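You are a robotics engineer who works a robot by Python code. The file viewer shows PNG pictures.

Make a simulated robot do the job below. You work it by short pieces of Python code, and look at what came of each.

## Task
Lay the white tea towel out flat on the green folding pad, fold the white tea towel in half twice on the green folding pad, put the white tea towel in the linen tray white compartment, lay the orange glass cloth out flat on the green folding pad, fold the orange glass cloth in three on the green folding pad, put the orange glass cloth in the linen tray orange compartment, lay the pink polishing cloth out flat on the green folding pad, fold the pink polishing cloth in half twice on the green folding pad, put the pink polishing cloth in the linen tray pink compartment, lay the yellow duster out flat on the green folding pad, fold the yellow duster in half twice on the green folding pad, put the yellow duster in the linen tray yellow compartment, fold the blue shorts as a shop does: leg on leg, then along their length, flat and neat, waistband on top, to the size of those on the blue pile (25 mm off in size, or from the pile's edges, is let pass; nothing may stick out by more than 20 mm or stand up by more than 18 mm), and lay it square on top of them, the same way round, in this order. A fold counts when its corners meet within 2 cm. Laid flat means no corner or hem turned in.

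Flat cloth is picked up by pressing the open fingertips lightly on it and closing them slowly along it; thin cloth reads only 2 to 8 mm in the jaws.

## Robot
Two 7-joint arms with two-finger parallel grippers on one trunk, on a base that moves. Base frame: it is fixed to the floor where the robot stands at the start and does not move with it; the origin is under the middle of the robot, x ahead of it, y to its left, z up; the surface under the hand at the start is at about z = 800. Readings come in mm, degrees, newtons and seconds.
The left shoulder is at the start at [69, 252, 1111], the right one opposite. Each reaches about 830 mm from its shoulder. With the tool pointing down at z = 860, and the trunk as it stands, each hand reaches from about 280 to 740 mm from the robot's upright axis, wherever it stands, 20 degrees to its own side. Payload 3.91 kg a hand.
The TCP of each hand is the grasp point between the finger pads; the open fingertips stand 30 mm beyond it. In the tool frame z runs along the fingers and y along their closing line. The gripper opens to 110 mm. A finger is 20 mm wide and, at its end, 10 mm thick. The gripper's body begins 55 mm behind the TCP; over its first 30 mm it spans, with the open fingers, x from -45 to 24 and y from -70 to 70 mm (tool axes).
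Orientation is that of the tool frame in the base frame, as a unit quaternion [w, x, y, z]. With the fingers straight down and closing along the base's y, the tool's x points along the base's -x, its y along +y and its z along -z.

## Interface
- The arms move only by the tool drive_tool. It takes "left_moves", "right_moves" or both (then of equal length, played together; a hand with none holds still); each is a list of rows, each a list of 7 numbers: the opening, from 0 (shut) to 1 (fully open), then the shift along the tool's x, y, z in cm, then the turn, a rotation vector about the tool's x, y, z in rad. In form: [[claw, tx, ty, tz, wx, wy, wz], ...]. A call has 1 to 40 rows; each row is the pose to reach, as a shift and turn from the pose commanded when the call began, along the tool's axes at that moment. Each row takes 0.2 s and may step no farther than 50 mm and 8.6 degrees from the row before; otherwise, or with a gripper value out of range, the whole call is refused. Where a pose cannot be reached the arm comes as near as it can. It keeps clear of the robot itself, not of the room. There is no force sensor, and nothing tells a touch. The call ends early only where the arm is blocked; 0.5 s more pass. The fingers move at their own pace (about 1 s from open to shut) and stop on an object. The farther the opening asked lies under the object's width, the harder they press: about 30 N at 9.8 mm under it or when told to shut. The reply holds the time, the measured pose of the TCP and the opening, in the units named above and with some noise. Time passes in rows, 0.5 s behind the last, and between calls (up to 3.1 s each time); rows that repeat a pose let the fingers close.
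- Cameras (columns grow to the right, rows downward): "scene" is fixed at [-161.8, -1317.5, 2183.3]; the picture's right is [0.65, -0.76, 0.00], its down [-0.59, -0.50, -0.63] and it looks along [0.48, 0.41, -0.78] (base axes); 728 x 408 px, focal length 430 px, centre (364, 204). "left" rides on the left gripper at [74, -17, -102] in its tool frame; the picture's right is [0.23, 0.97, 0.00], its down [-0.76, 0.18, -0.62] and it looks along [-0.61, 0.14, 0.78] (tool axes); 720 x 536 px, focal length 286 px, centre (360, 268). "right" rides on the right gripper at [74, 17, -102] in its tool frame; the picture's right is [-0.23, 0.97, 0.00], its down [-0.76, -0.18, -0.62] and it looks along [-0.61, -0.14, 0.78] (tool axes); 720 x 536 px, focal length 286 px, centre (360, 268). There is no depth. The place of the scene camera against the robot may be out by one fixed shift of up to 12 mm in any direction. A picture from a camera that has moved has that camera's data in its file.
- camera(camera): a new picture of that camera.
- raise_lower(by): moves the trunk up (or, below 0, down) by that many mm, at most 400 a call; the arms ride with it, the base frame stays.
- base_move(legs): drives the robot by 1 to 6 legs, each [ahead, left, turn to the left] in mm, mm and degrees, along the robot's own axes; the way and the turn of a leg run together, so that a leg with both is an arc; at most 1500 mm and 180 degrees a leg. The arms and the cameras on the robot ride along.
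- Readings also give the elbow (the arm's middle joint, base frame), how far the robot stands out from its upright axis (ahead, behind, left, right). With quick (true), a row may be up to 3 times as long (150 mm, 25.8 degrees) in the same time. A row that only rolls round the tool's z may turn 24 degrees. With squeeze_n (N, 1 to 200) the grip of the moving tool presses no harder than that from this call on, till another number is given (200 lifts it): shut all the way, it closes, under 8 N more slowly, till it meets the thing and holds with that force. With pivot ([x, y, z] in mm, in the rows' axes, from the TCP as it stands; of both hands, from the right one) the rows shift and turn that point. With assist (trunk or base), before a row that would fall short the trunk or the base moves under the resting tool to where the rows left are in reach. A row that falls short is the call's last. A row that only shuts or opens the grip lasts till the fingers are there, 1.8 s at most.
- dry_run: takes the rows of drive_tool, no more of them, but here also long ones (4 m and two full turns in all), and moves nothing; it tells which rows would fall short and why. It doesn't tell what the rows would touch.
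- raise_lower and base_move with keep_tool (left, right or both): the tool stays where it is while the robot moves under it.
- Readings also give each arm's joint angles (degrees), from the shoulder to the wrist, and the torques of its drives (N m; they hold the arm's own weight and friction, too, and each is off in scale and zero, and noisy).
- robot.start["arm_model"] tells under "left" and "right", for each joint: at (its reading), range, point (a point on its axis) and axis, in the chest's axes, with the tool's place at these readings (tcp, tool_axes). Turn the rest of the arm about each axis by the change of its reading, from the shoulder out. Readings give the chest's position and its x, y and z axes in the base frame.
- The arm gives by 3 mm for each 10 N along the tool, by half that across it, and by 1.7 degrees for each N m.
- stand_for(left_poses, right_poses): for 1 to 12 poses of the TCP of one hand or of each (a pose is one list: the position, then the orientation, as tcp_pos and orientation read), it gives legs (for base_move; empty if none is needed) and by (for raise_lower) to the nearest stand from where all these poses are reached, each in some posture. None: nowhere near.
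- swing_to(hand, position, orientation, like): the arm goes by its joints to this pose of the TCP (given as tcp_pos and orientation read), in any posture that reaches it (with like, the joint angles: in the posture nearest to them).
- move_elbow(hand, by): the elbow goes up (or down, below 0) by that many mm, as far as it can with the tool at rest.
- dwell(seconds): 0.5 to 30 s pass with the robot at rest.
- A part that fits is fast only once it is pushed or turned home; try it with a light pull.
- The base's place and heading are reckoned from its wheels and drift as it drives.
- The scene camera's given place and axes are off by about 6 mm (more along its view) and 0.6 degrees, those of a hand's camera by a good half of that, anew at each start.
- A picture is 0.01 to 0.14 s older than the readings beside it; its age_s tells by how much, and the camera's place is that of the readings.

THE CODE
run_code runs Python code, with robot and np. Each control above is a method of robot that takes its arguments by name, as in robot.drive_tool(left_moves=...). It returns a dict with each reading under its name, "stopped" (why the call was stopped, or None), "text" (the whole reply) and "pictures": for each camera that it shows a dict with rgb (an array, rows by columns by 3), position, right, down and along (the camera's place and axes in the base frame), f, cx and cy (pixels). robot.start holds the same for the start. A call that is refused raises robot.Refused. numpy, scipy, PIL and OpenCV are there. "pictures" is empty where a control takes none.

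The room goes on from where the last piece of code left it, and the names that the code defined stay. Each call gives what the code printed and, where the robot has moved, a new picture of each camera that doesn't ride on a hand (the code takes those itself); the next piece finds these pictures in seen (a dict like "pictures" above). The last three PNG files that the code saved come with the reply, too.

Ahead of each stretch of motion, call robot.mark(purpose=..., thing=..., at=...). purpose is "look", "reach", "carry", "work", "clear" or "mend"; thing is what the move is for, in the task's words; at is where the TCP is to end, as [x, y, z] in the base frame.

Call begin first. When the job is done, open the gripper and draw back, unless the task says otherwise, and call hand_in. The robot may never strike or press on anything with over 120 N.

Request:
begin()

```text
The code runs in /workdir/runs/start0.
time: 0.0
left_tcp_pos: [457.5, -20.4, 1151.8]
left_orientation: [0.0, -0.001, 1.0, 0.0]
left_finger_gap: 109.9
left_joint angles: [137.5, 5.7, -73.0, 80.5, 106.2, -110.8, 80.6]
left_joint torques: [15.36, 1.93, 6.24, -3.78, 0.05, 0.25, -0.13]
left_elbow: [382.6, 253.7, 1224.1]
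right_tcp_pos: [353.1, -389.5, 1166.7]
right_orientation: [0.0, -0.001, 1.0, 0.0]
right_finger_gap: 109.9
right_joint angles: [32.7, 122.0, 21.7, 113.9, 129.8, -97.2, 31.7]
right_joint torques: [6.99, 11.52, 7.0, -4.63, 0.06, -0.13, 0.14]
right_elbow: [84.8, -527.7, 1296.5]
trunk travel left (down, up): [-375.0, 139.0]
robot x, y, heading: [1.8, 2.7, -0.1]
stands out: [504.0, 300.0, 326.0, 609.0]
chest position: [52.0, 0.4, 1119.9]
chest axes: [[0.8749, 0.0, -0.4843], [0.0, 1.0, 0.0], [0.4843, 0.0, 0.8749]]
at 0 s; pictures: scene
```

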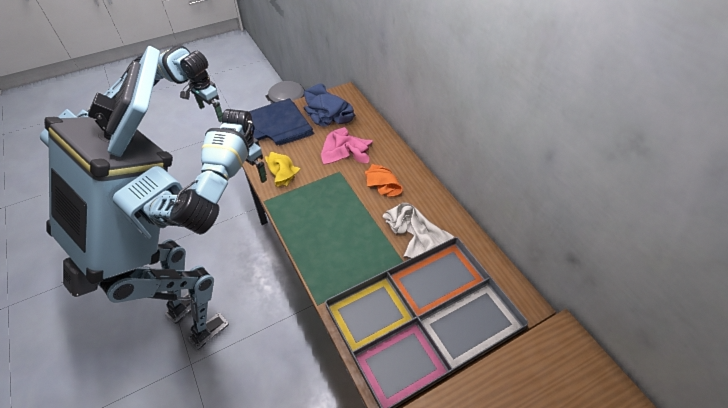

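```python
import numpy as np, cv2, json
from PIL import Image
print({k:v for k,v in robot.start.items() if k not in('pictures',)})
P={}
for c in ['scene','left','right']:
    r=robot.camera(camera=c)
    p=r['pictures'][c]; P[c]=p
    print(c,{k:v for k,v in p.items() if k!='rgb'})
    im=Image.fromarray(p['rgb'])
    if c=='scene': im=im.resize((1456*1,816),Image.LANCZOS)
    im.save(c+'.png')
```

```text
{'stopped': None, 'text': 'time: 0.0\nleft_tcp_pos: [457.5, -20.4, 1151.8]\nleft_orientation: [0.0, -0.001, 1.0, 0.0]\nleft_finger_gap: 109.9\nleft_joint angles: [137.5, 5.7, -73.0, 80.5, 106.2, -110.8, 80.6]\nleft_joint torques: [15.36, 1.93, 6.24, -3.78, 0.05, 0.25, -0.13]\nleft_elbow: [382.6, 253.7, 1224.1]\nright_tcp_pos: [353.1, -389.5, 1166.7]\nright_orientation: [0.0, -0.001, 1.0, 0.0]\nright_finger_gap: 109.9\nright_joint angles: [32.7, 122.0, 21.7, 113.9, 129.8, -97.2, 31.7]\nright_joint torques: [6.99, 11.52, 7.0, -4.63, 0.06, -0.13, 0.14]\nright_elbow: [84.8, -527.7, 1296.5]\ntrunk travel left (down, up): [-375.0, 139.0]\nrobot x, y, heading: [1.8, 2.7, -0.1]\nstands out: [504.0, 300.0, 326.0, 609.0]\nchest position: [52.0, 0.4, 1119.9]\nchest axes: [[0.8749, 0.0, -0.4843], [0.0, 1.0, 0.0], [0.4843, 0.0, 0.8749]]', 'time': 0.0, 'left_tcp_pos': [457.5, -20.4, 1151.8], 'left_orientation': [0.0, -0.001, 1.0, 0.0], 'left_finger_gap': 109.9, 'left_joint angles': [137.5, 5.7, -73.0, 80.5, 106.2, -110.8, 80.6], 'left_joint torques': [15.36, 1.93, 6.24, -3.78, 0.05, 0.25, -0.13], 'left_elbow': [382.6, 253.7, 1224.1], 'right_tcp_pos': [353.1, -389.5, 1166.7], 'right_orientation': [0.0, -0.001, 1.0, 0.0], 'right_finger_gap': 109.9, 'right_joint angles': [32.7, 122.0, 21.7, 113.9, 129.8, -97.2, 31.7], 'right_joint torques': [6.99, 11.52, 7.0, -4.63, 0.06, -0.13, 0.14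], 'right_elbow': [84.8, -527.7, 1296.5], 'trunk travel left (down, up)': [-375.0, 139.0], 'robot x, y, heading': [1.8, 2.7, -0.1], 'stands out': [504.0, 300.0, 326.0, 609.0], 'chest position': [52.0, 0.4, 1119.9], 'chest axes': [[0.8749, 0.0, -0.4843], [0.0, 1.0, 0.0], [0.4843, 0.0, 0.8749]], 'arm_model': {'left': {'at': [137.46, 5.71, -73.05, 80.45, 106.16, -110.76, 80.56], 'range': [[-66.0, 170.0], [-23.0, 147.0], [-147.0, 147.0], [2.0, 144.0], [-164.0, 164.0], [-115.0, 115.0], [-172.0, 172.0]], 'point': [[20.0, 182.0, 0.0], [20.0, 252.0, 0.0], [87.2, 261.9, 73.2], [239.4, 256.5, 252.0], [256.4, 173.6, 310.2], [248.8, -19.1, 390.7], [275.4, -19.1, 342.5]], 'axis': [[0.0, -1.0, 0.0], [-0.7367, 0.0, 0.6762], [-0.6728, -0.0994, -0.7331], [0.7243, -0.2901, -0.6254], [0.0368, 0.9221, -0.3851], [-0.8629, -0.1651, -0.4777], [-0.4844, 0.0003, 0.8748]], 'slides': [False, False, False, False, False, False, False], 'tcp': [340.8, -19.1, 224.4], 'tool_axes': [[-0.8748, -0.0011, -0.4844], [-0.0008, 1.0, -0.0008], [0.4844, -0.0003, -0.8748]]}, 'right': {'at': [32.71, 122.0, 21.68, 113.94, 129.75, -97.24, 31.75], 'range': [[-66.0, 170.0], [-23.0, 147.0], [-147.0, 147.0], [2.0, 144.0], [-164.0, 164.0], [-115.0, 115.0], [-172.0, 172.0]], 'point': [[20.0, -182.0, 0.0], [20.0, -252.0, 0.0], [-8.6, -336.7, 44.5], [-56.9, -528.4, 171.3], [9.1, -497.8, 243.9], [150.4, -388.6, 352.3], [177.0, -388.6, 304.2]], 'axis': [[0.0, -1.0, 0.0], [-0.8414, 0.0, -0.5404], [-0.2863, -0.8481, 0.4458], [-0.7367, 0.4924, 0.4634], [0.676, 0.523, 0.519], [0.461, -0.8497, 0.2558], [0.485, -0.0001, -0.8745]], 'slides': [False, False, False, False, False, False, False], 'tcp': [242.5, -388.6, 186.2], 'tool_axes': [[-0.8745, -0.0012, -0.485], [-0.001, 1.0, -0.0007], [0.485, -0.0001, -0.8745]]}}}
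scene {'position': array([ -161.8, -1317.5,  2183.3]), 'right': array([ 0.6463, -0.7631,  0.    ]), 'down': array([-0.5936, -0.5028, -0.6283]), 'along': array([ 0.4795,  0.4061, -0.7779]), 'f': 430.0, 'cx': 364.0, 'cy': 204.0, 'age_s': 0.022}
left {'position': array([ 385.6,  -35.4, 1253.4]), 'right': array([-0.2304,  0.9731,  0.0012]), 'down': array([0.7605, 0.1793, 0.6241]), 'along': array([ 0.6072,  0.1447, -0.7813]), 'f': 285.7, 'cx': 360.0, 'cy': 268.0, 'age_s': 0.038}
right {'position': array([ 279.9, -371.2, 1267.7]), 'right': array([0.2261, 0.9741, 0.0011]), 'down': array([ 0.7607, -0.1772,  0.6244]), 'along': array([ 0.6085, -0.1404, -0.781 ]), 'f': 285.7, 'cx': 360.0, 'cy': 268.0, 'age_s': 0.028}
at 0 s; pictures: scene.png, left.png, right.png
```

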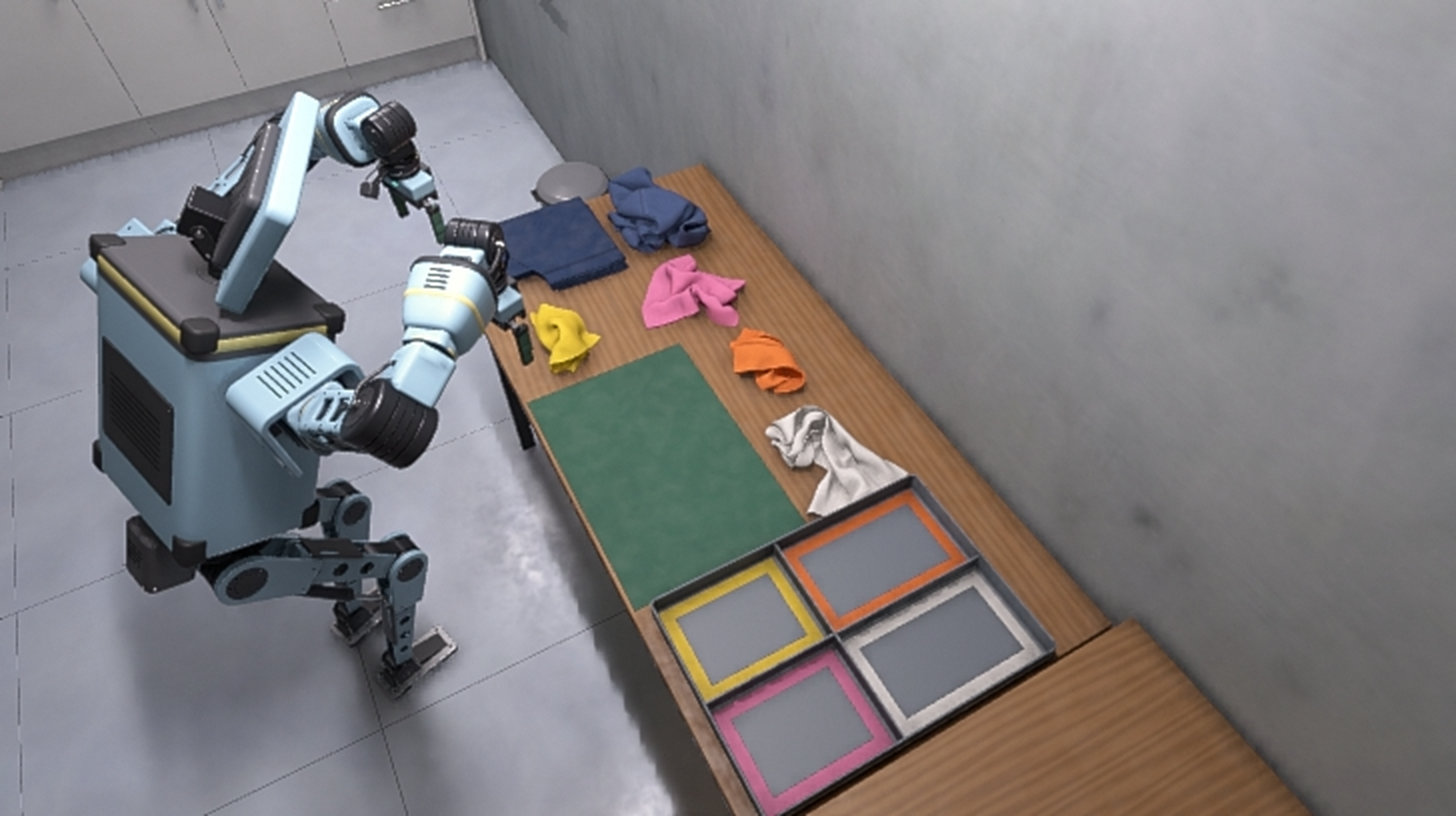

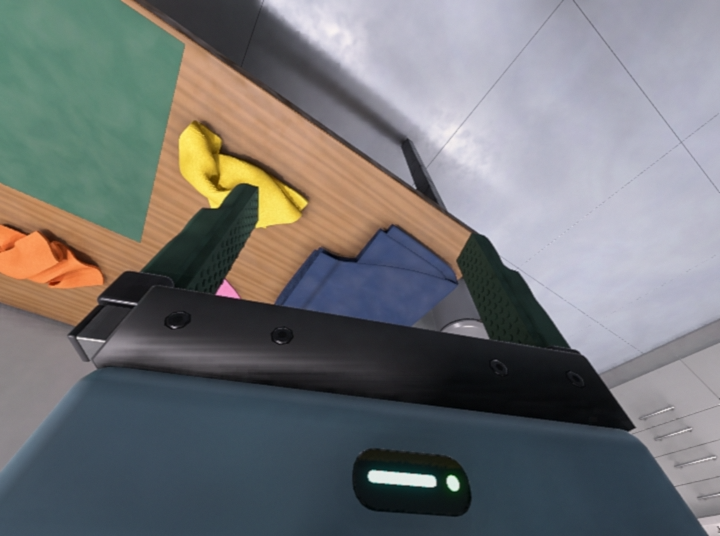

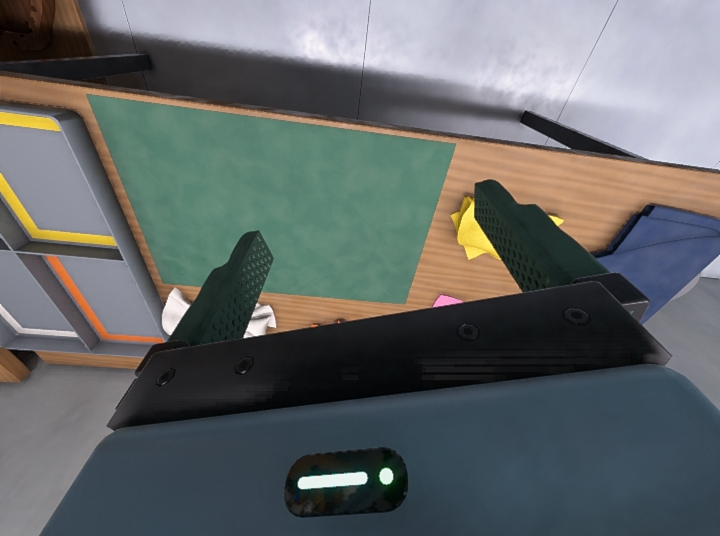

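```python
from scipy.spatial.transform import Rotation as Rot, Slerp
def ray(p,u,v):
    d=np.array(p['along'])+np.array(p['right'])*(u-p['cx'])/p['f']+np.array(p['down'])*(v-p['cy'])/p['f']
    return np.array(p['position'],float),d/np.linalg.norm(d)
def bp(p,u,v,z=800):
    o,d=ray(p,u,v); return o+d*(z-o[2])/d[2]
def proj(p,X):
    X=np.asarray(X,float)-p['position']
    z=X@p['along']
    return np.stack([p['cx']+p['f']*(X@p['right'])/z,p['cy']+p['f']*(X@p['down'])/z],-1)
def tri(obs):
    A=np.zeros((3,3));b=np.zeros(3)
    for p,u,v in obs:
        o,d=ray(p,u,v);M=np.eye(3)-np.outer(d,d);A+=M;b+=M@o
    X=np.linalg.solve(A,b)
    return X,[np.round(proj(p,X)-[u,v],1) for p,u,v in obs]
def ortho(p,x0,x1,y0,y1,s=1.0,z=800,grid=50,name=None):
    # image: up = +x, left = +y
    H=int((x1-x0)*s);W=int((y1-y0)*s)
    xs=x1-(np.arange(H)+.5)/s; ys=y1-(np.arange(W)+.5)/s
    X=np.stack([xs[:,None]*np.ones((1,W)),np.ones((H,1))*ys[None,:],np.full((H,W),z)],-1)
    uv=proj(p,X).astype(np.float32)
    dz=(X-p['position'])@p['along']
    uv[dz<=0]=-100
    im=cv2.remap(p['rgb'],uv[...,0],uv[...,1],cv2.INTER_CUBIC)
    raw=im.copy()
    if grid:
        ov=im.copy()
        for x in np.arange(np.ceil(x0/grid)*grid,x1,grid):
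            r=int((x1-x)*s); cv2.line(ov,(0,r),(W,r),(255,255,255),1)
        for y in np.arange(np.ceil(y0/grid)*grid,y1,grid):
            c=int((y1-y)*s); cv2.line(ov,(c,0),(c,H),(255,255,255),1)
        im=cv2.addWeighted(im,0.78,ov,0.22,0)
        lg=grid if grid*s>=45 else 2*grid
        for x in np.arange(np.ceil(x0/lg)*lg,x1,lg):
            r=int((x1-x)*s); cv2.putText(im,str(int(x)),(2,r+4),cv2.FONT_HERSHEY_SIMPLEX,0.42,(0,255,255),1,cv2.LINE_AA)
        for y in np.arange(np.ceil(y0/lg)*lg,y1,lg):
            c=int((y1-y)*s); cv2.putText(im,str(int(y)),(c-18,12),cv2.FONT_HERSHEY_SIMPLEX,0.42,(0,255,255),1,cv2.LINE_AA)
    if name: Image.fromarray(im).save(name)
    return im
ortho(P['scene'],200,1150,-1150,750,0.8,name='o1.png')
ortho(P['right'],200,1150,-1150,750,0.8,name='o2.png')
ortho(P['left'],200,1150,-1150,750,0.8,name='o3.png');
```

```text
at 0 s; pictures: o1.png, o2.png, o3.png
```

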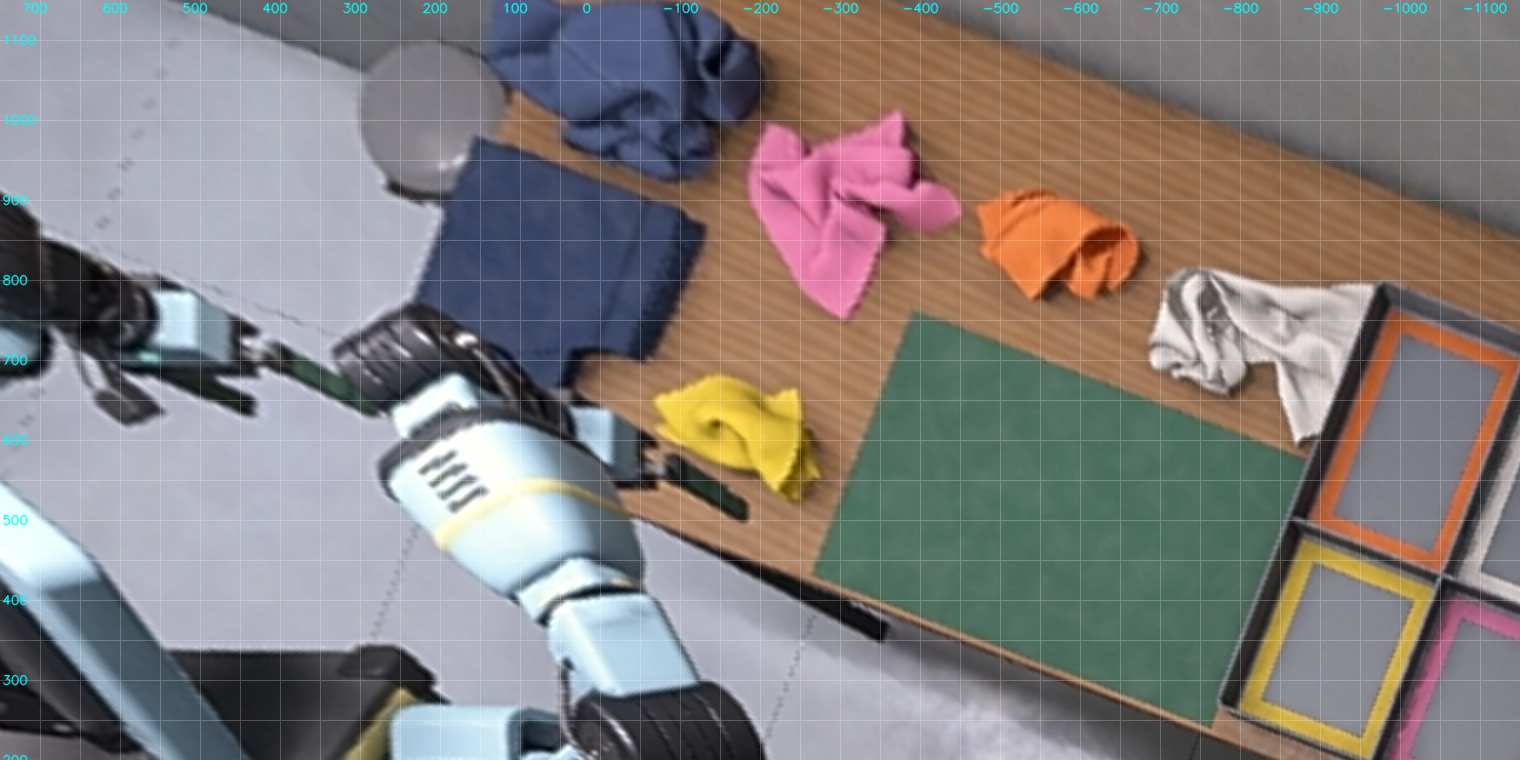

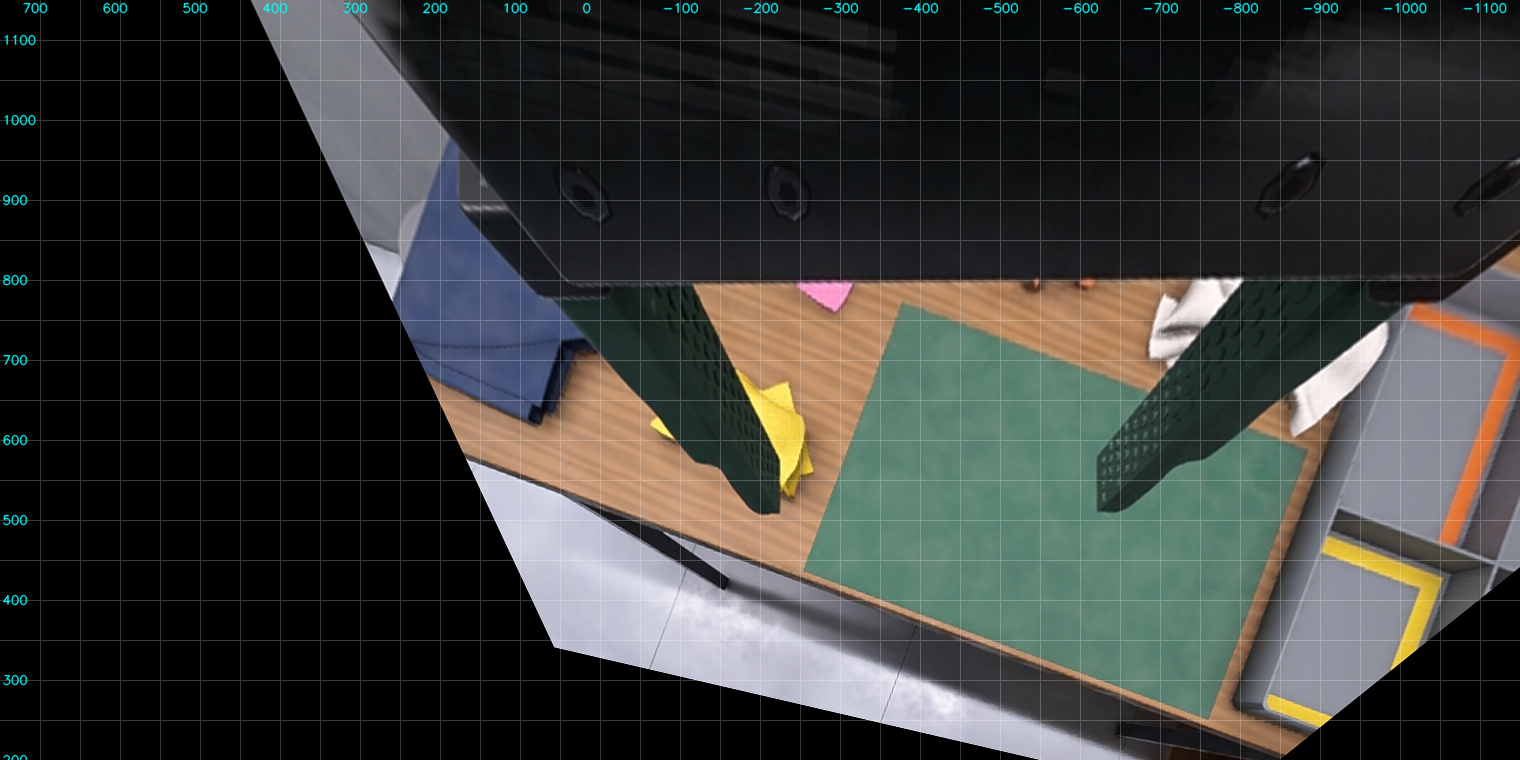

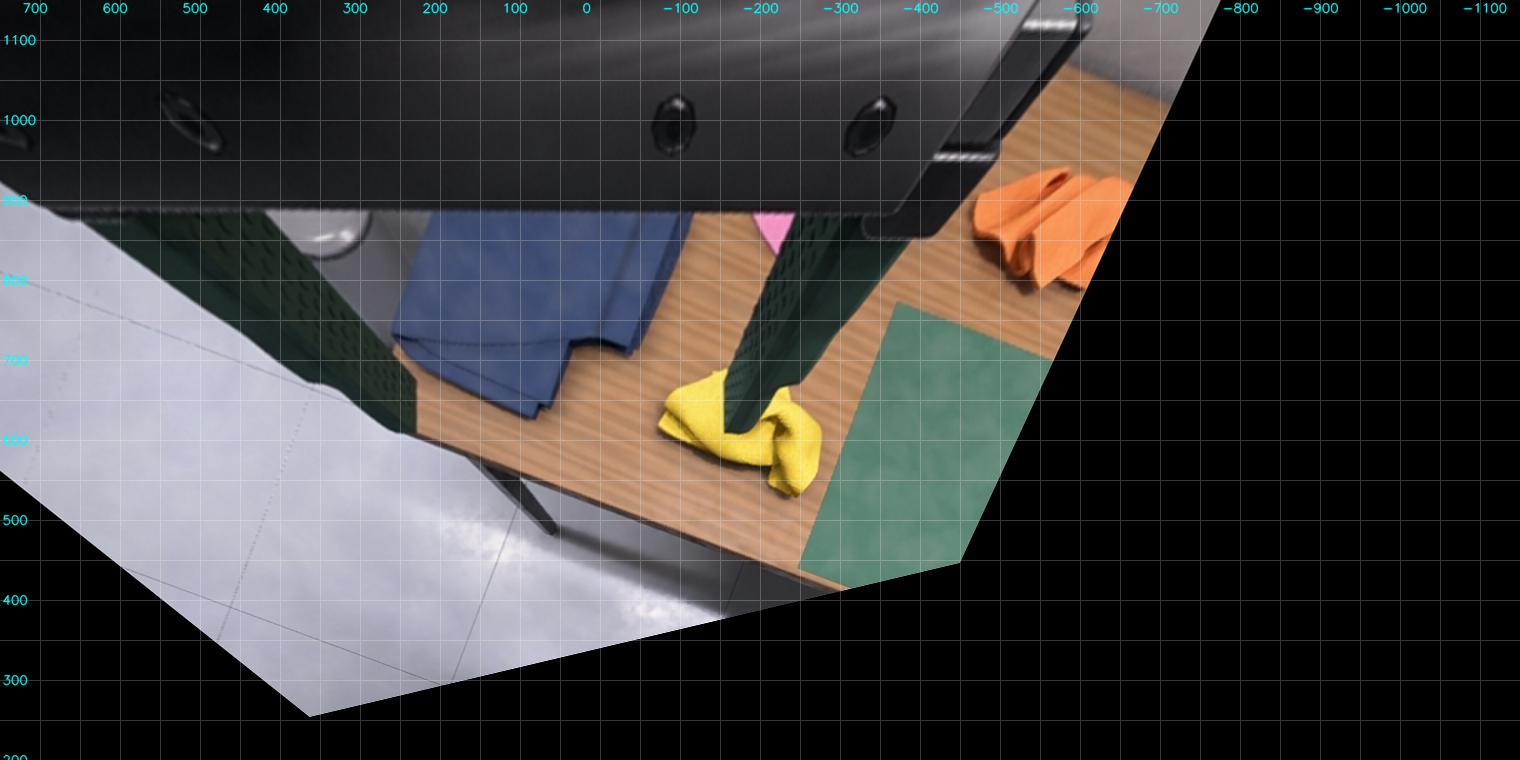

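```python
def avgpic(c,n=4):
    ps=[robot.camera(camera=c)['pictures'][c] for i in range(n)]
    p=dict(ps[-1]); p['rgb']=np.mean([q['rgb'].astype(float) for q in ps],0).round().astype(np.uint8)
    for k in ['position','right','down','along']: p[k]=np.mean([q[k] for q in ps],0)
    return p
for c in P: P[c]=avgpic(c,6)
P0=dict(P)
def greenquad(p):
    hsv=cv2.cvtColor(p['rgb'],cv2.COLOR_RGB2HSV)
    m=((hsv[...,0]>60)&(hsv[...,0]<90)&(hsv[...,1]>50)&(hsv[...,2]>70)).astype(np.uint8)
    return m
def crop(p,u0,v0,u1,v1,k,name):
    im=cv2.resize(p['rgb'][v0:v1,u0:u1],None,fx=k,fy=k,interpolation=cv2.INTER_CUBIC)
    st=10 if (u1-u0)<200 else 20 if (u1-u0)<400 else 50
    for u in range((u0//st+1)*st,u1,st):
        x=int((u-u0+.5)*k); cv2.line(im,(x,0),(x,6),(0,255,255),1); cv2.putText(im,str(u),(x-12,18),0,0.38,(0,255,255),1,cv2.LINE_AA)
    for v in range((v0//st+1)*st,v1,st):
        y=int((v-v0+.5)*k); cv2.line(im,(0,y),(6,y),(0,255,255),1); cv2.putText(im,str(v),(8,y+4),0,0.38,(0,255,255),1,cv2.LINE_AA)
    Image.fromarray(im).save(name)
crop(P['scene'],230,70,470,270,5,'a.png')
crop(P['scene'],300,180,580,408,4,'b.png')
```

```text
at 0 s; pictures: a.png, b.png
```

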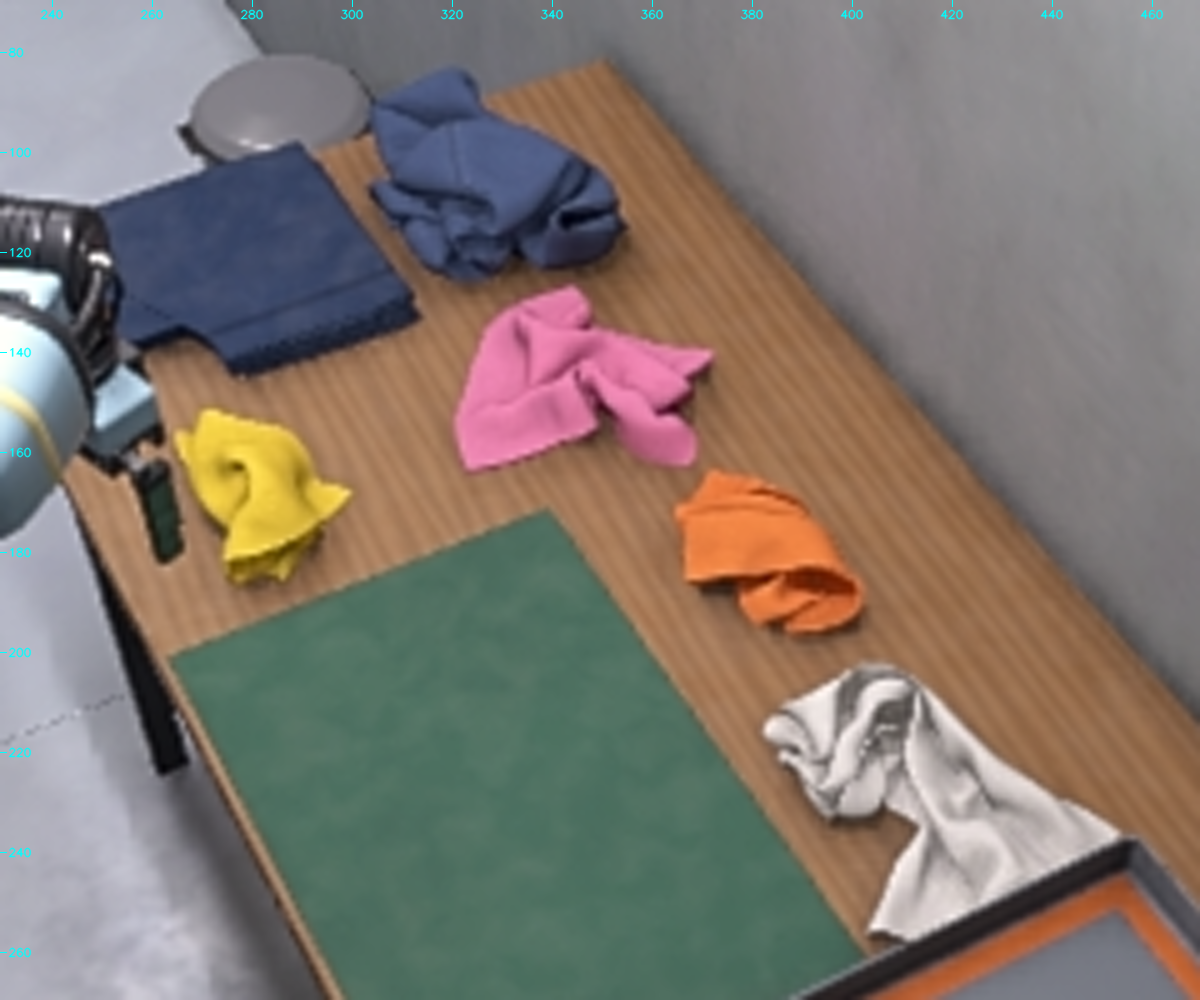

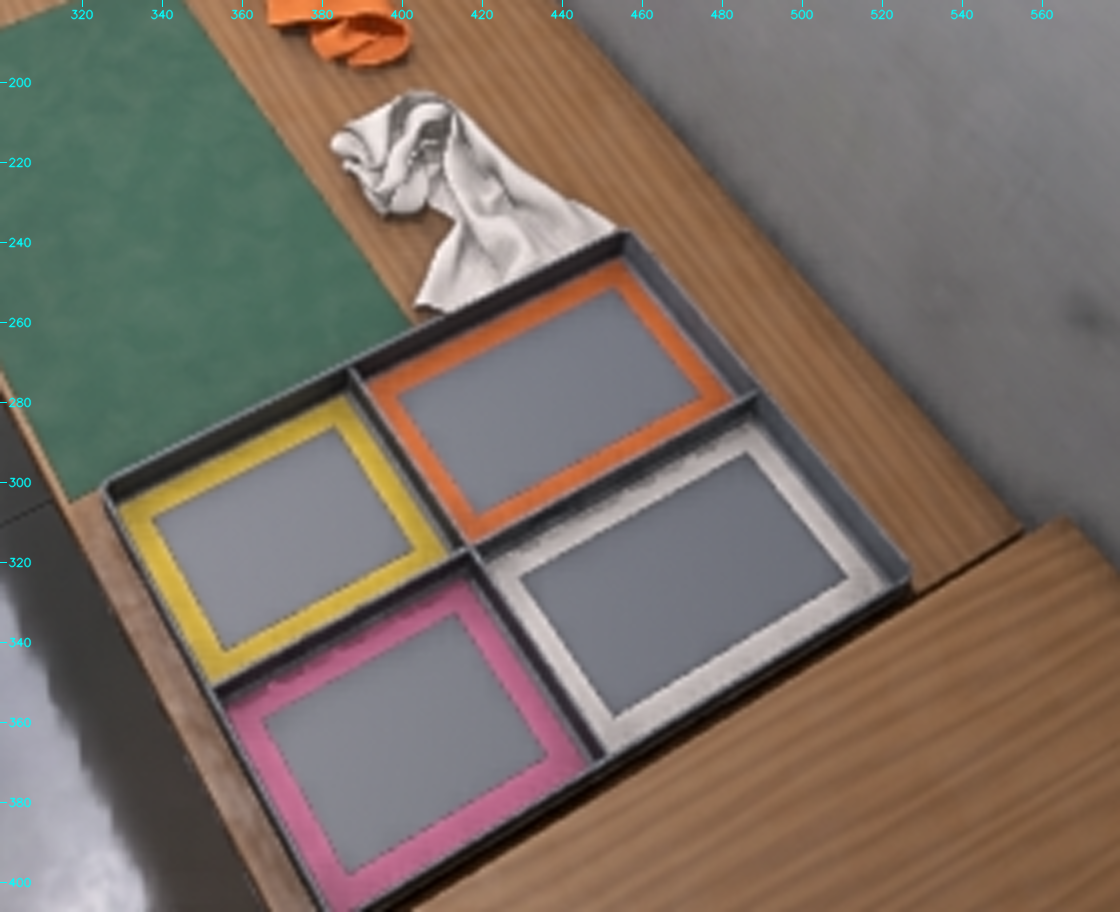

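```python
from scipy.ndimage import map_coordinates
def edgefit(p,a,b,f0=0.1,f1=0.9,w=4,feat=None):
    img=p['rgb'].astype(float)
    g=(img[...,1]-img[...,0]) if feat is None else feat(img)
    a=np.array(a,float);b=np.array(b,float);d=(b-a)/np.linalg.norm(b-a);n=np.array([-d[1],d[0]])
    pts=[]
    for t in np.linspace(f0,f1,40):
        c=a+(b-a)*t; s=np.linspace(-w,w,41); q=c+s[:,None]*n
        v=map_coordinates(g,[q[:,1],q[:,0]],order=1)
        gr=np.abs(np.gradient(v)); gr=np.maximum(gr-0.4*gr.max(),0)
        pts.append(c+n*(gr*s).sum()/gr.sum())
    pts=np.array(pts); l=cv2.fitLine(pts.astype(np.float32),cv2.DIST_HUBER,0,.01,.01).ravel()
    return np.cross([l[2],l[3],1],[l[2]+l[0]*100,l[3]+l[1]*100,1])
def isect(l,m):
    x=np.cross(l,m);return x[:2]/x[2]
S=P['scene'];R=P['right'];L=P['left']
sn=edgefit(S,(263.3,200.6),(316.2,304.8),w=2);sl=edgefit(S,(263.3,200.6),(339,171.3));sf=edgefit(S,(339,171.3),(403,260));sr=edgefit(S,(316.2,304.8),(325,300.5),0.2,0.8,2)
sc=dict(NL=isect(sn,sl),FL=isect(sl,sf),NR=isect(sn,sr))
rn=edgefit(R,(456,143),(87,94),w=2.5);rl=edgefit(R,(456,143),(406,304));rf=edgefit(R,(406,304),(163,283),0.05,0.5);rr=edgefit(R,(87,94),(163,283))
rc=dict(NL=isect(rn,rl),FL=isect(rl,rf),NR=isect(rn,rr),FR=isect(rf,rr))
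ln=edgefit(L,(185,43),(124,0),w=3);ll=edgefit(L,(185,43),(141,241));lf=edgefit(L,(141,241),(0,183))
lc=dict(NL=isect(ln,ll),FL=isect(ll,lf))
for nm,p,c in(('S',S,sc),('R',R,rc),('L',L,lc)):
    for k,v in c.items(): print(nm,k,v.round(1),bp(p,*v).round(1))
for k in['NL','FL']:
    print(k,tri([(R,*rc[k]),(L,*lc[k])]))
    print(k,tri([(R,*rc[k]),(L,*lc[k]),(S,*sc[k])]))
```

```text
S NL [263.2 200.9] [ 432.4 -264.7  800. ]
S FL [339.3 171.1] [ 762.6 -391.7  800. ]
S NR [317.1 305.1] [ 241. -763.  800.]
R NL [455.9 143.3] [ 436.4 -254.   800. ]
R FL [404.6 304. ] [ 772.5 -378.3  800. ]
R NR [85.3 93.4] [ 250.2 -760.4  800. ]
R FR [162.6 283. ] [ 587.2 -884.9  800. ]
L NL [184.6  43.8] [ 439.8 -247.   800. ]
L FL [139.7 242.5] [ 773.5 -371.7  800. ]
NL (array([ 440.42444337, -251.56330034,  789.67904261]), [array([-0.1,  0.4]), array([ 0.1, -0.5])])
NL (array([ 440.42665709, -252.33118462,  785.82685983]), [array([-1.2, -0.1]), array([ 0.9, -0.7]), array([ 0.1, -0.5])])
FL (array([ 781.3147905 , -378.35543427,  791.3042527 ]), [array([-0. , -0.1]), array([-0.1,  0.2])])
FL (array([ 778.81558532, -379.34662078,  788.68069168]), [array([-0.7, -1.5]), array([-0.1, -1.7]), array([ 0.5, -1.6])])
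at 0 s; pictures: none, as the robot has not moved
```

```python
TH=np.radians(-20.2); TO=np.array([345.,-506.,0])
RT=Rot.from_euler('z',TH).as_matrix()
def T2B(X): return np.asarray(X,float)@RT.T+TO
def B2T(X): return (np.asarray(X,float)-TO)@RT
def picT(p):
    q=dict(p); q['position']=B2T(p['position'])
    for k in['right','down','along']: q[k]=np.asarray(p[k])@RT
    return q
ortho(picT(P['scene']),-100,800,-800,1000,0.85,z=795,name='o1.png')
print(B2T([0,0,0]))
ortho(picT(P['left']),0,500,400,950,2,z=820,name='o2.png');
```

```text
[-498.50098155  355.74959086    0.        ]
at 0 s; pictures: o1.png, o2.png
```

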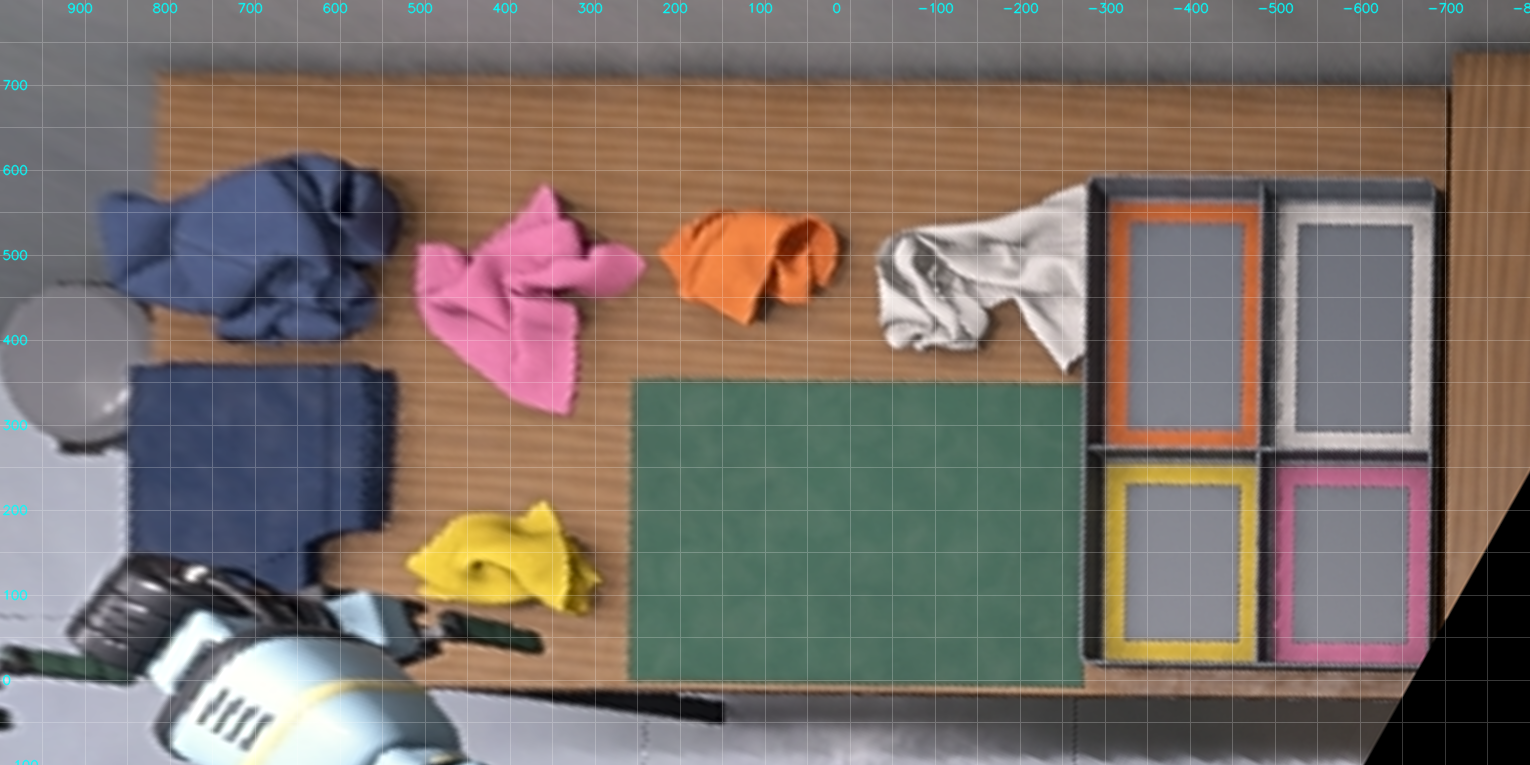

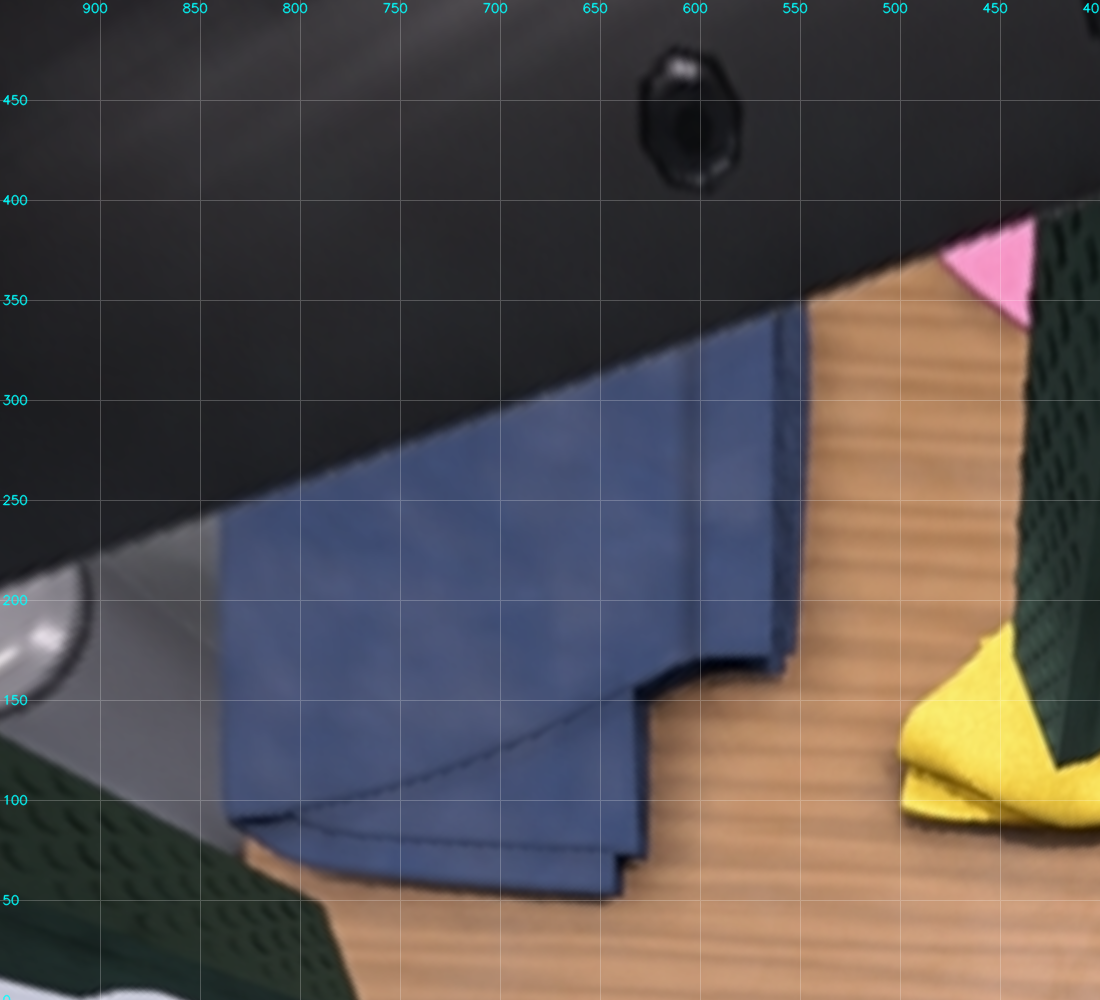

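```python
lib = r'''
import numpy as np, cv2
from scipy.spatial.transform import Rotation as Rot, Slerp
from scipy.optimize import least_squares
AM=robot.start['arm_model']
def q2R(q): return Rot.from_quat([q[1],q[2],q[3],q[0]]).as_matrix()
def R2q(R):
    q=Rot.from_matrix(R).as_quat(); return [float(q[3]),float(q[0]),float(q[1]),float(q[2])]
def _rod(a,t):
    K=np.array([[0,-a[2],a[1]],[a[2],0,-a[0]],[-a[1],a[0],0]]); return np.eye(3)+np.sin(t)*K+(1-np.cos(t))*K@K
def fk(h,q,allp=False):
    m=AM[h]; R=np.eye(3); t=np.zeros(3); pts=[];axs=[]
    for i in range(7):
        a=np.array(m['axis'][i]);a=a/np.linalg.norm(a);p=np.array(m['point'][i])
        pts.append(R@p+t);axs.append(R@a)
        Ri=_rod(a,np.radians(q[i]-m['at'][i])); t=t+R@(p-Ri@p); R=R@Ri
    P=R@np.array(m['tcp'])+t; O=R@np.array(m['tool_axes']).T
    return (P,O,np.array(pts),np.array(axs)) if allp else (P,O)
def ik(h,p,R,q0,chest,it=60,margin=4):
    cp,cR=chest; pc=cR.T@(p-cp); Rc=cR.T@R
    rg=np.array(AM[h]['range']); lo=rg[:,0]+margin; hi=rg[:,1]-margin; q=np.clip(np.array(q0,float),lo,hi)
    for k in range(it):
        P,O,pts,axs=fk(h,q,True)
        e=np.r_[pc-P,200*Rot.from_matrix(Rc@O.T).as_rotvec()]
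        if np.linalg.norm(e)<0.3: break
        J=np.vstack([np.cross(axs,P-pts).T,200*axs.T])
        if np.linalg.norm(e)>60: e=e*60/np.linalg.norm(e)
        for rep in range(3):
            dq=np.degrees(J.T@np.linalg.solve(J@J.T+100*np.eye(6),e))
            bad=((q+dq<lo)&(q<=lo+1e-6))|((q+dq>hi)&(q>=hi-1e-6))
            if not bad.any(): break
            J=J.copy();J[:,bad]=0
        q=np.clip(q+dq,lo,hi)
    P,O=fk(h,q); e=np.r_[pc-P,200*Rot.from_matrix(Rc@O.T).as_rotvec()]
    return q,np.linalg.norm(e)
R_DOWN=np.diag([-1.,1.,-1.])
def ori(yaw=0,tilt=0,roll=0):
    # yaw about vertical; tilt>0 fingers point ahead (about closing line); roll>0 fingers point to the left
    return Rot.from_euler('z',yaw,degrees=True).as_matrix()@Rot.from_euler('y',-tilt,degrees=True).as_matrix()@Rot.from_euler('x',roll,degrees=True).as_matrix()@R_DOWN
'''
open('lib1.py','w').write(lib); exec(lib)
st=robot.start
chest=(np.array(st['chest position']),np.array(st['chest axes']).T)
for h in['left','right']:
    P_,O_=fk(h,st[h+'_joint angles']); print(chest[0]+chest[1]@P_, st[h+'_tcp_pos'])
print(ori(0,30)[:,2],ori(0,0,30)[:,2])
for tilt in(0,20,35):
  print('tilt',tilt)
  for x in range(200,901,50):
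    row=''
    for y in range(300,-701,-100):
        ok=False
        for q0 in ([32,122,21,113,130,-97,31],[60,60,-30,80,100,-80,0],[40,30,0,80,0,40,0]):
            R_=ori(0,tilt)
            q,e=ik('right',np.array([x,y,795.])-30*R_[:,2],R_,q0,chest)
            if e<1: ok=True;break
        row+=' #' if ok else ' .'
    print(x,row)
for pT in([585,-280,825],[365,-255,825]):
    print(robot.stand_for(right_poses=[list(T2B(pT))+R2q(RT@ori(0,0))])['text'])
```

```text
[ 458.34932734  -18.76726026 1151.63108121] [457.5, -20.4, 1151.8]
[ 354.50412213 -388.04161111 1165.53358802] [353.1, -389.5, 1166.7]
[ 0.5        0.        -0.8660254] [ 0.         0.5       -0.8660254]
tilt 0
200  . . # # . . . . # # #
250  . . # # . . . . # # #
300  . . # # # . . # # # #
350  . . # # # # # # # # #
400  . . # # # # # # # # #
450  . . # # # # # # # # #
500  . . # # # # # # # # #
550  . . # # # # # # # # .
600  . . . # # # # # # # .
650  . . . # # # # # # . .
700  . . . . . # # . . . .
750  . . . . . . . . . . .
800  . . . . . . . . . . .
850  . . . . . . . . . . .
900  . . . . . . . . . . .
tilt 20
200  . . # # . . . . # # #
250  . . # # . . . . # # #
300  . . # # . . . . # # #
350  . . # # # . . # # # #
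400  . . # # # # # # # # #
450  . . # # # # # # # # #
500  . . # # # # # # # # #
550  . . # # # # # # # # #
600  . . # # # # # # # # .
650  . . # # # # # # # # .
700  . . . # # # # # # . .
750  . . . . # # # # . . .
800  . . . . . . . . . . .
850  . . . . . . . . . . .
900  . . . . . . . . . . .
tilt 35
200  . . # # . . . . # # #
250  . . # # . . . . # # #
300  . . # # . . . . # # #
350  . . # # . . . . # # #
400  . . # # # . . # # # #
450  . . # # # # # # # # #
500  . . # # # # # # # # #
550  . . # # # # # # # # #
600  . . # # # # # # # # #
650  . . # # # # # # # # .
700  . . # # # # # # # # .
750  . . . # # # # # # . .
800  . . . . # # # # . . .
850  . . . . . . . . . . .
900  . . . . . . . . . . .
legs: [[225.0, -450.0, 0.0], [0.0, 0.0, 15.0]]
by: 0.0
legs: [[225.0, -225.0, 0.0]]
by: 0.0
at 0 s; pictures: scene
```

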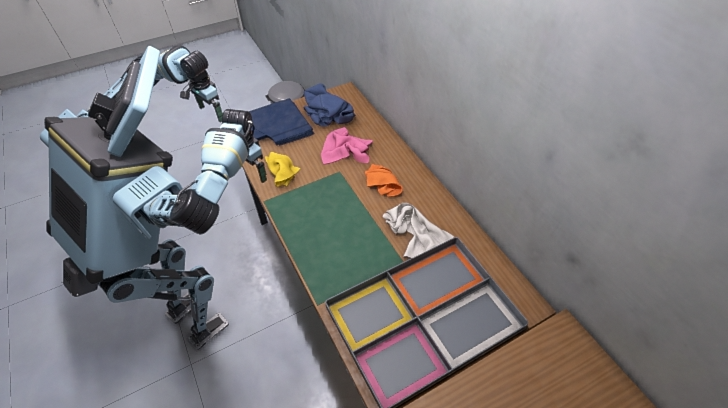

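```python
crop(P['scene'],30,100,280,360,4,'a.png')
def bpy(p,u,v,y):
    o,d=ray(p,u,v); return o+d*(y-o[1])/d[1]
for nm,u,v,y in[('knee front',213,283,-130),('torso front low',158,262,-170),('hip',120,290,-150),('toe',228,322,-110),('torso rear low',95,277,-170),('top',100,168,-170)]:
    print(nm,bpy(S,u,v,y).round())
print(B2T(bp(R,150,62,0)),B2T(bp(R,523,116,0)),B2T(bp(R,80,50,0)),B2T(bp(R,40,10,400)))
```

```text
knee front [ 131. -130.  360.]
torso front low [ -15. -170.  777.]
hip [-171. -150.  755.]
toe [ 104. -110.  -69.]
torso rear low [-199. -170.  912.]
top [   4. -170. 1275.]
[ 4.87001419e+01 -6.37314412e+02  2.27373675e-13] [ 47.7107063  779.93200727   0.        ] [  43.25846813 -870.67292739    0.        ] [ -69.82176319 -617.96691305  400.        ]
at 0 s; pictures: a.png
```

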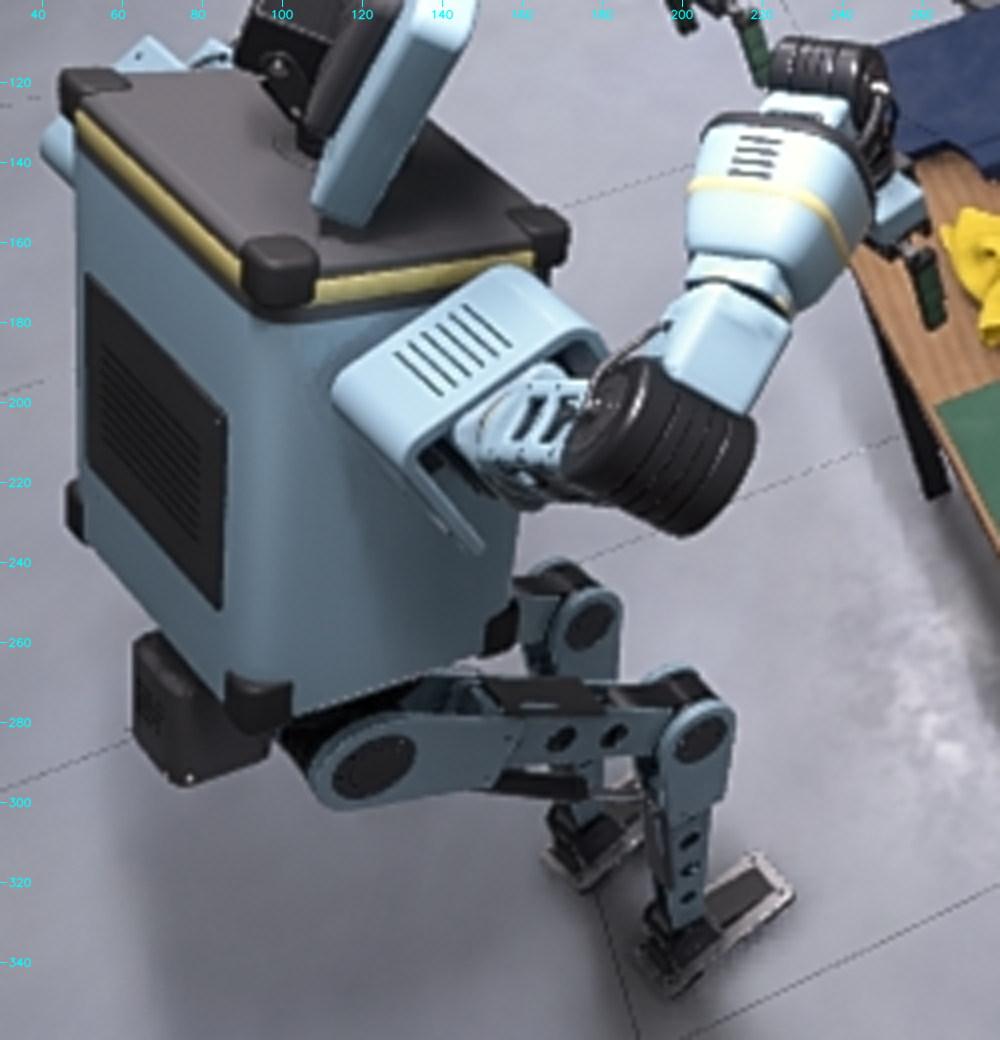

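```python
lib2 = r'''
from scipy.interpolate import PchipInterpolator
from PIL import Image
ST=dict(robot.start); CMD={}; OPEN={'left':1.0,'right':1.0}; LOG=[]
HS=('left','right')
def upd(r):
    for k,v in r.items():
        if k not in('pictures','text'): ST[k]=v
    return r
def meas(h): return np.array(ST[h+'_tcp_pos'],float),q2R(ST[h+'_orientation'])
def sync(hs=HS):
    for h in hs: CMD[h]=meas(h)
def chestnow(): return (np.array(ST['chest position']),np.array(ST['chest axes']).T)
def tcpT(h): p,R=meas(h); return B2T(p),RT.T@R
def cmdT(h): p,R=CMD[h]; return B2T(p),RT.T@R
def tip(h): p,R=tcpT(h); return p+30*R[:,2]
def robT():
    x,y,a=ST['robot x, y, heading']; p=B2T([x,y,0]); return np.array([p[0],p[1],a-np.degrees(TH)])
def show():
    for h in HS:
        p,R=tcpT(h); c,Rc=cmdT(h)
        print(h,'tip',tip(h).round(1),'err',(p-c).round(1),'ang %.1f'%np.degrees(Rot.from_matrix(R@Rc.T).magnitude()),'gap',ST[h+'_finger_gap'],'q',np.round(ST[h+'_joint angles']).astype(int))
    print('robot',robT().round(1),'chest',ST['chest position'][2],'t',ST['time'],'stopped',ST.get('stopped'))
def mark(purpose,thing,atT): robot.mark(purpose=purpose,thing=thing,at=[float(v) for v in T2B(atT).round(1)])
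def goto(X,Y,A=0,**kw):
    x,y,a=robT(); th=np.radians(A-a); d=Rot.from_euler('z',-a,degrees=True).as_matrix()[:2,:2]@np.array([X-x,Y-y])
    if abs(th)>np.radians(0.3):
        V=np.array([[np.sin(th),np.cos(th)-1],[1-np.cos(th),np.sin(th)]])/th; d=np.linalg.solve(V,d)
    else: th=0
    r=upd(robot.base_move(legs=[[float(d[0]),float(d[1]),float(np.degrees(th))]],**kw)); sync(); return r
sync()
'''
open('lib2.py','w').write(lib2); exec(lib2)
mark('reach','white tea towel',[400,-250,900])
r=goto(-160,-150,0); print(r['text']); show()
```

```text
time: 5.3
left_tcp_pos: [568.4, -785.0, 1152.3]
left_orientation: [0.0, 0.173, 0.985, 0.001]
left_finger_gap: 109.9
left_joint angles: [137.5, 5.7, -73.1, 80.4, 106.2, -110.8, 80.6]
left_joint torques: [15.55, 2.21, 6.47, -3.7, 0.05, 0.26, -0.13]
left_elbow: [593.1, -498.1, 1223.1]
right_tcp_pos: [345.0, -1094.7, 1165.3]
right_orientation: [0.0, 0.172, 0.985, 0.001]
right_finger_gap: 109.9
right_joint angles: [32.7, 122.0, 21.7, 113.9, 129.8, -97.2, 31.7]
right_joint torques: [6.69, 11.67, 7.16, -4.57, 0.06, -0.1, 0.12]
right_elbow: [45.4, -1133.3, 1298.9]
trunk travel left (down, up): [-375.0, 139.0]
robot x, y, heading: [143.0, -607.3, -19.9]
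stands out: [504.0, 299.0, 325.0, 610.0]
chest position: [192.3, -627.3, 1120.9]
chest axes: [[0.8222, -0.2989, -0.4844], [0.3421, 0.9397, 0.0008], [0.4549, -0.1664, 0.8749]]
left tip [ 306.  -184.6 1122.3] err [0. 0. 0.] ang 0.0 gap 109.9 q [ 138    6  -73   80  106 -111   81]
right tip [ 203.3 -552.4 1135.3] err [0. 0. 0.] ang 0.0 gap 109.9 q [ 33 122  22 114 130 -97  32]
robot [-154.6 -164.8    0.3] chest 1120.9 t 5.3 stopped None
at 5 s; pictures: scene
```

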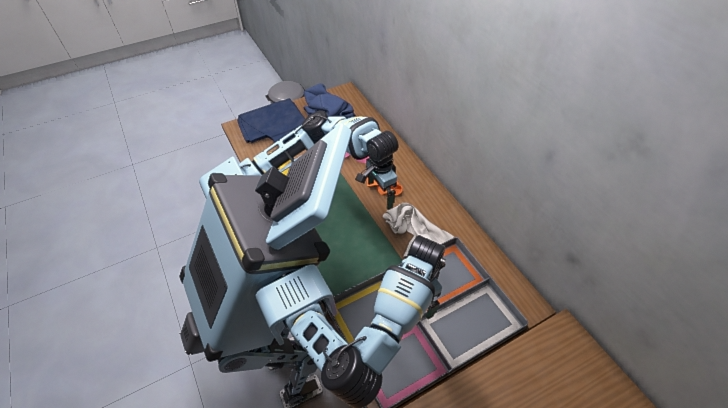

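```python
PICS=[]
def snap(c,n=3):
    p=avgpic(c,n); p['cam']=c; p['t']=ST['time']; p['rob']=list(ST['robot x, y, heading']); p['TO']=TO.copy(); p['TH']=TH
    if c!='scene': p['tool']=meas(c); p['gap']=ST[c+'_finger_gap']
    PICS.append(p); return p
pl=snap('left');pr=snap('right')
Image.fromarray(np.hstack([pl['rgb'],pr['rgb']])).save('a.png')
ortho(picT(pl),150,700,-450,350,1.8,z=797,name='o1.png');
```

```text
at 5 s; pictures: a.png, o1.png
```

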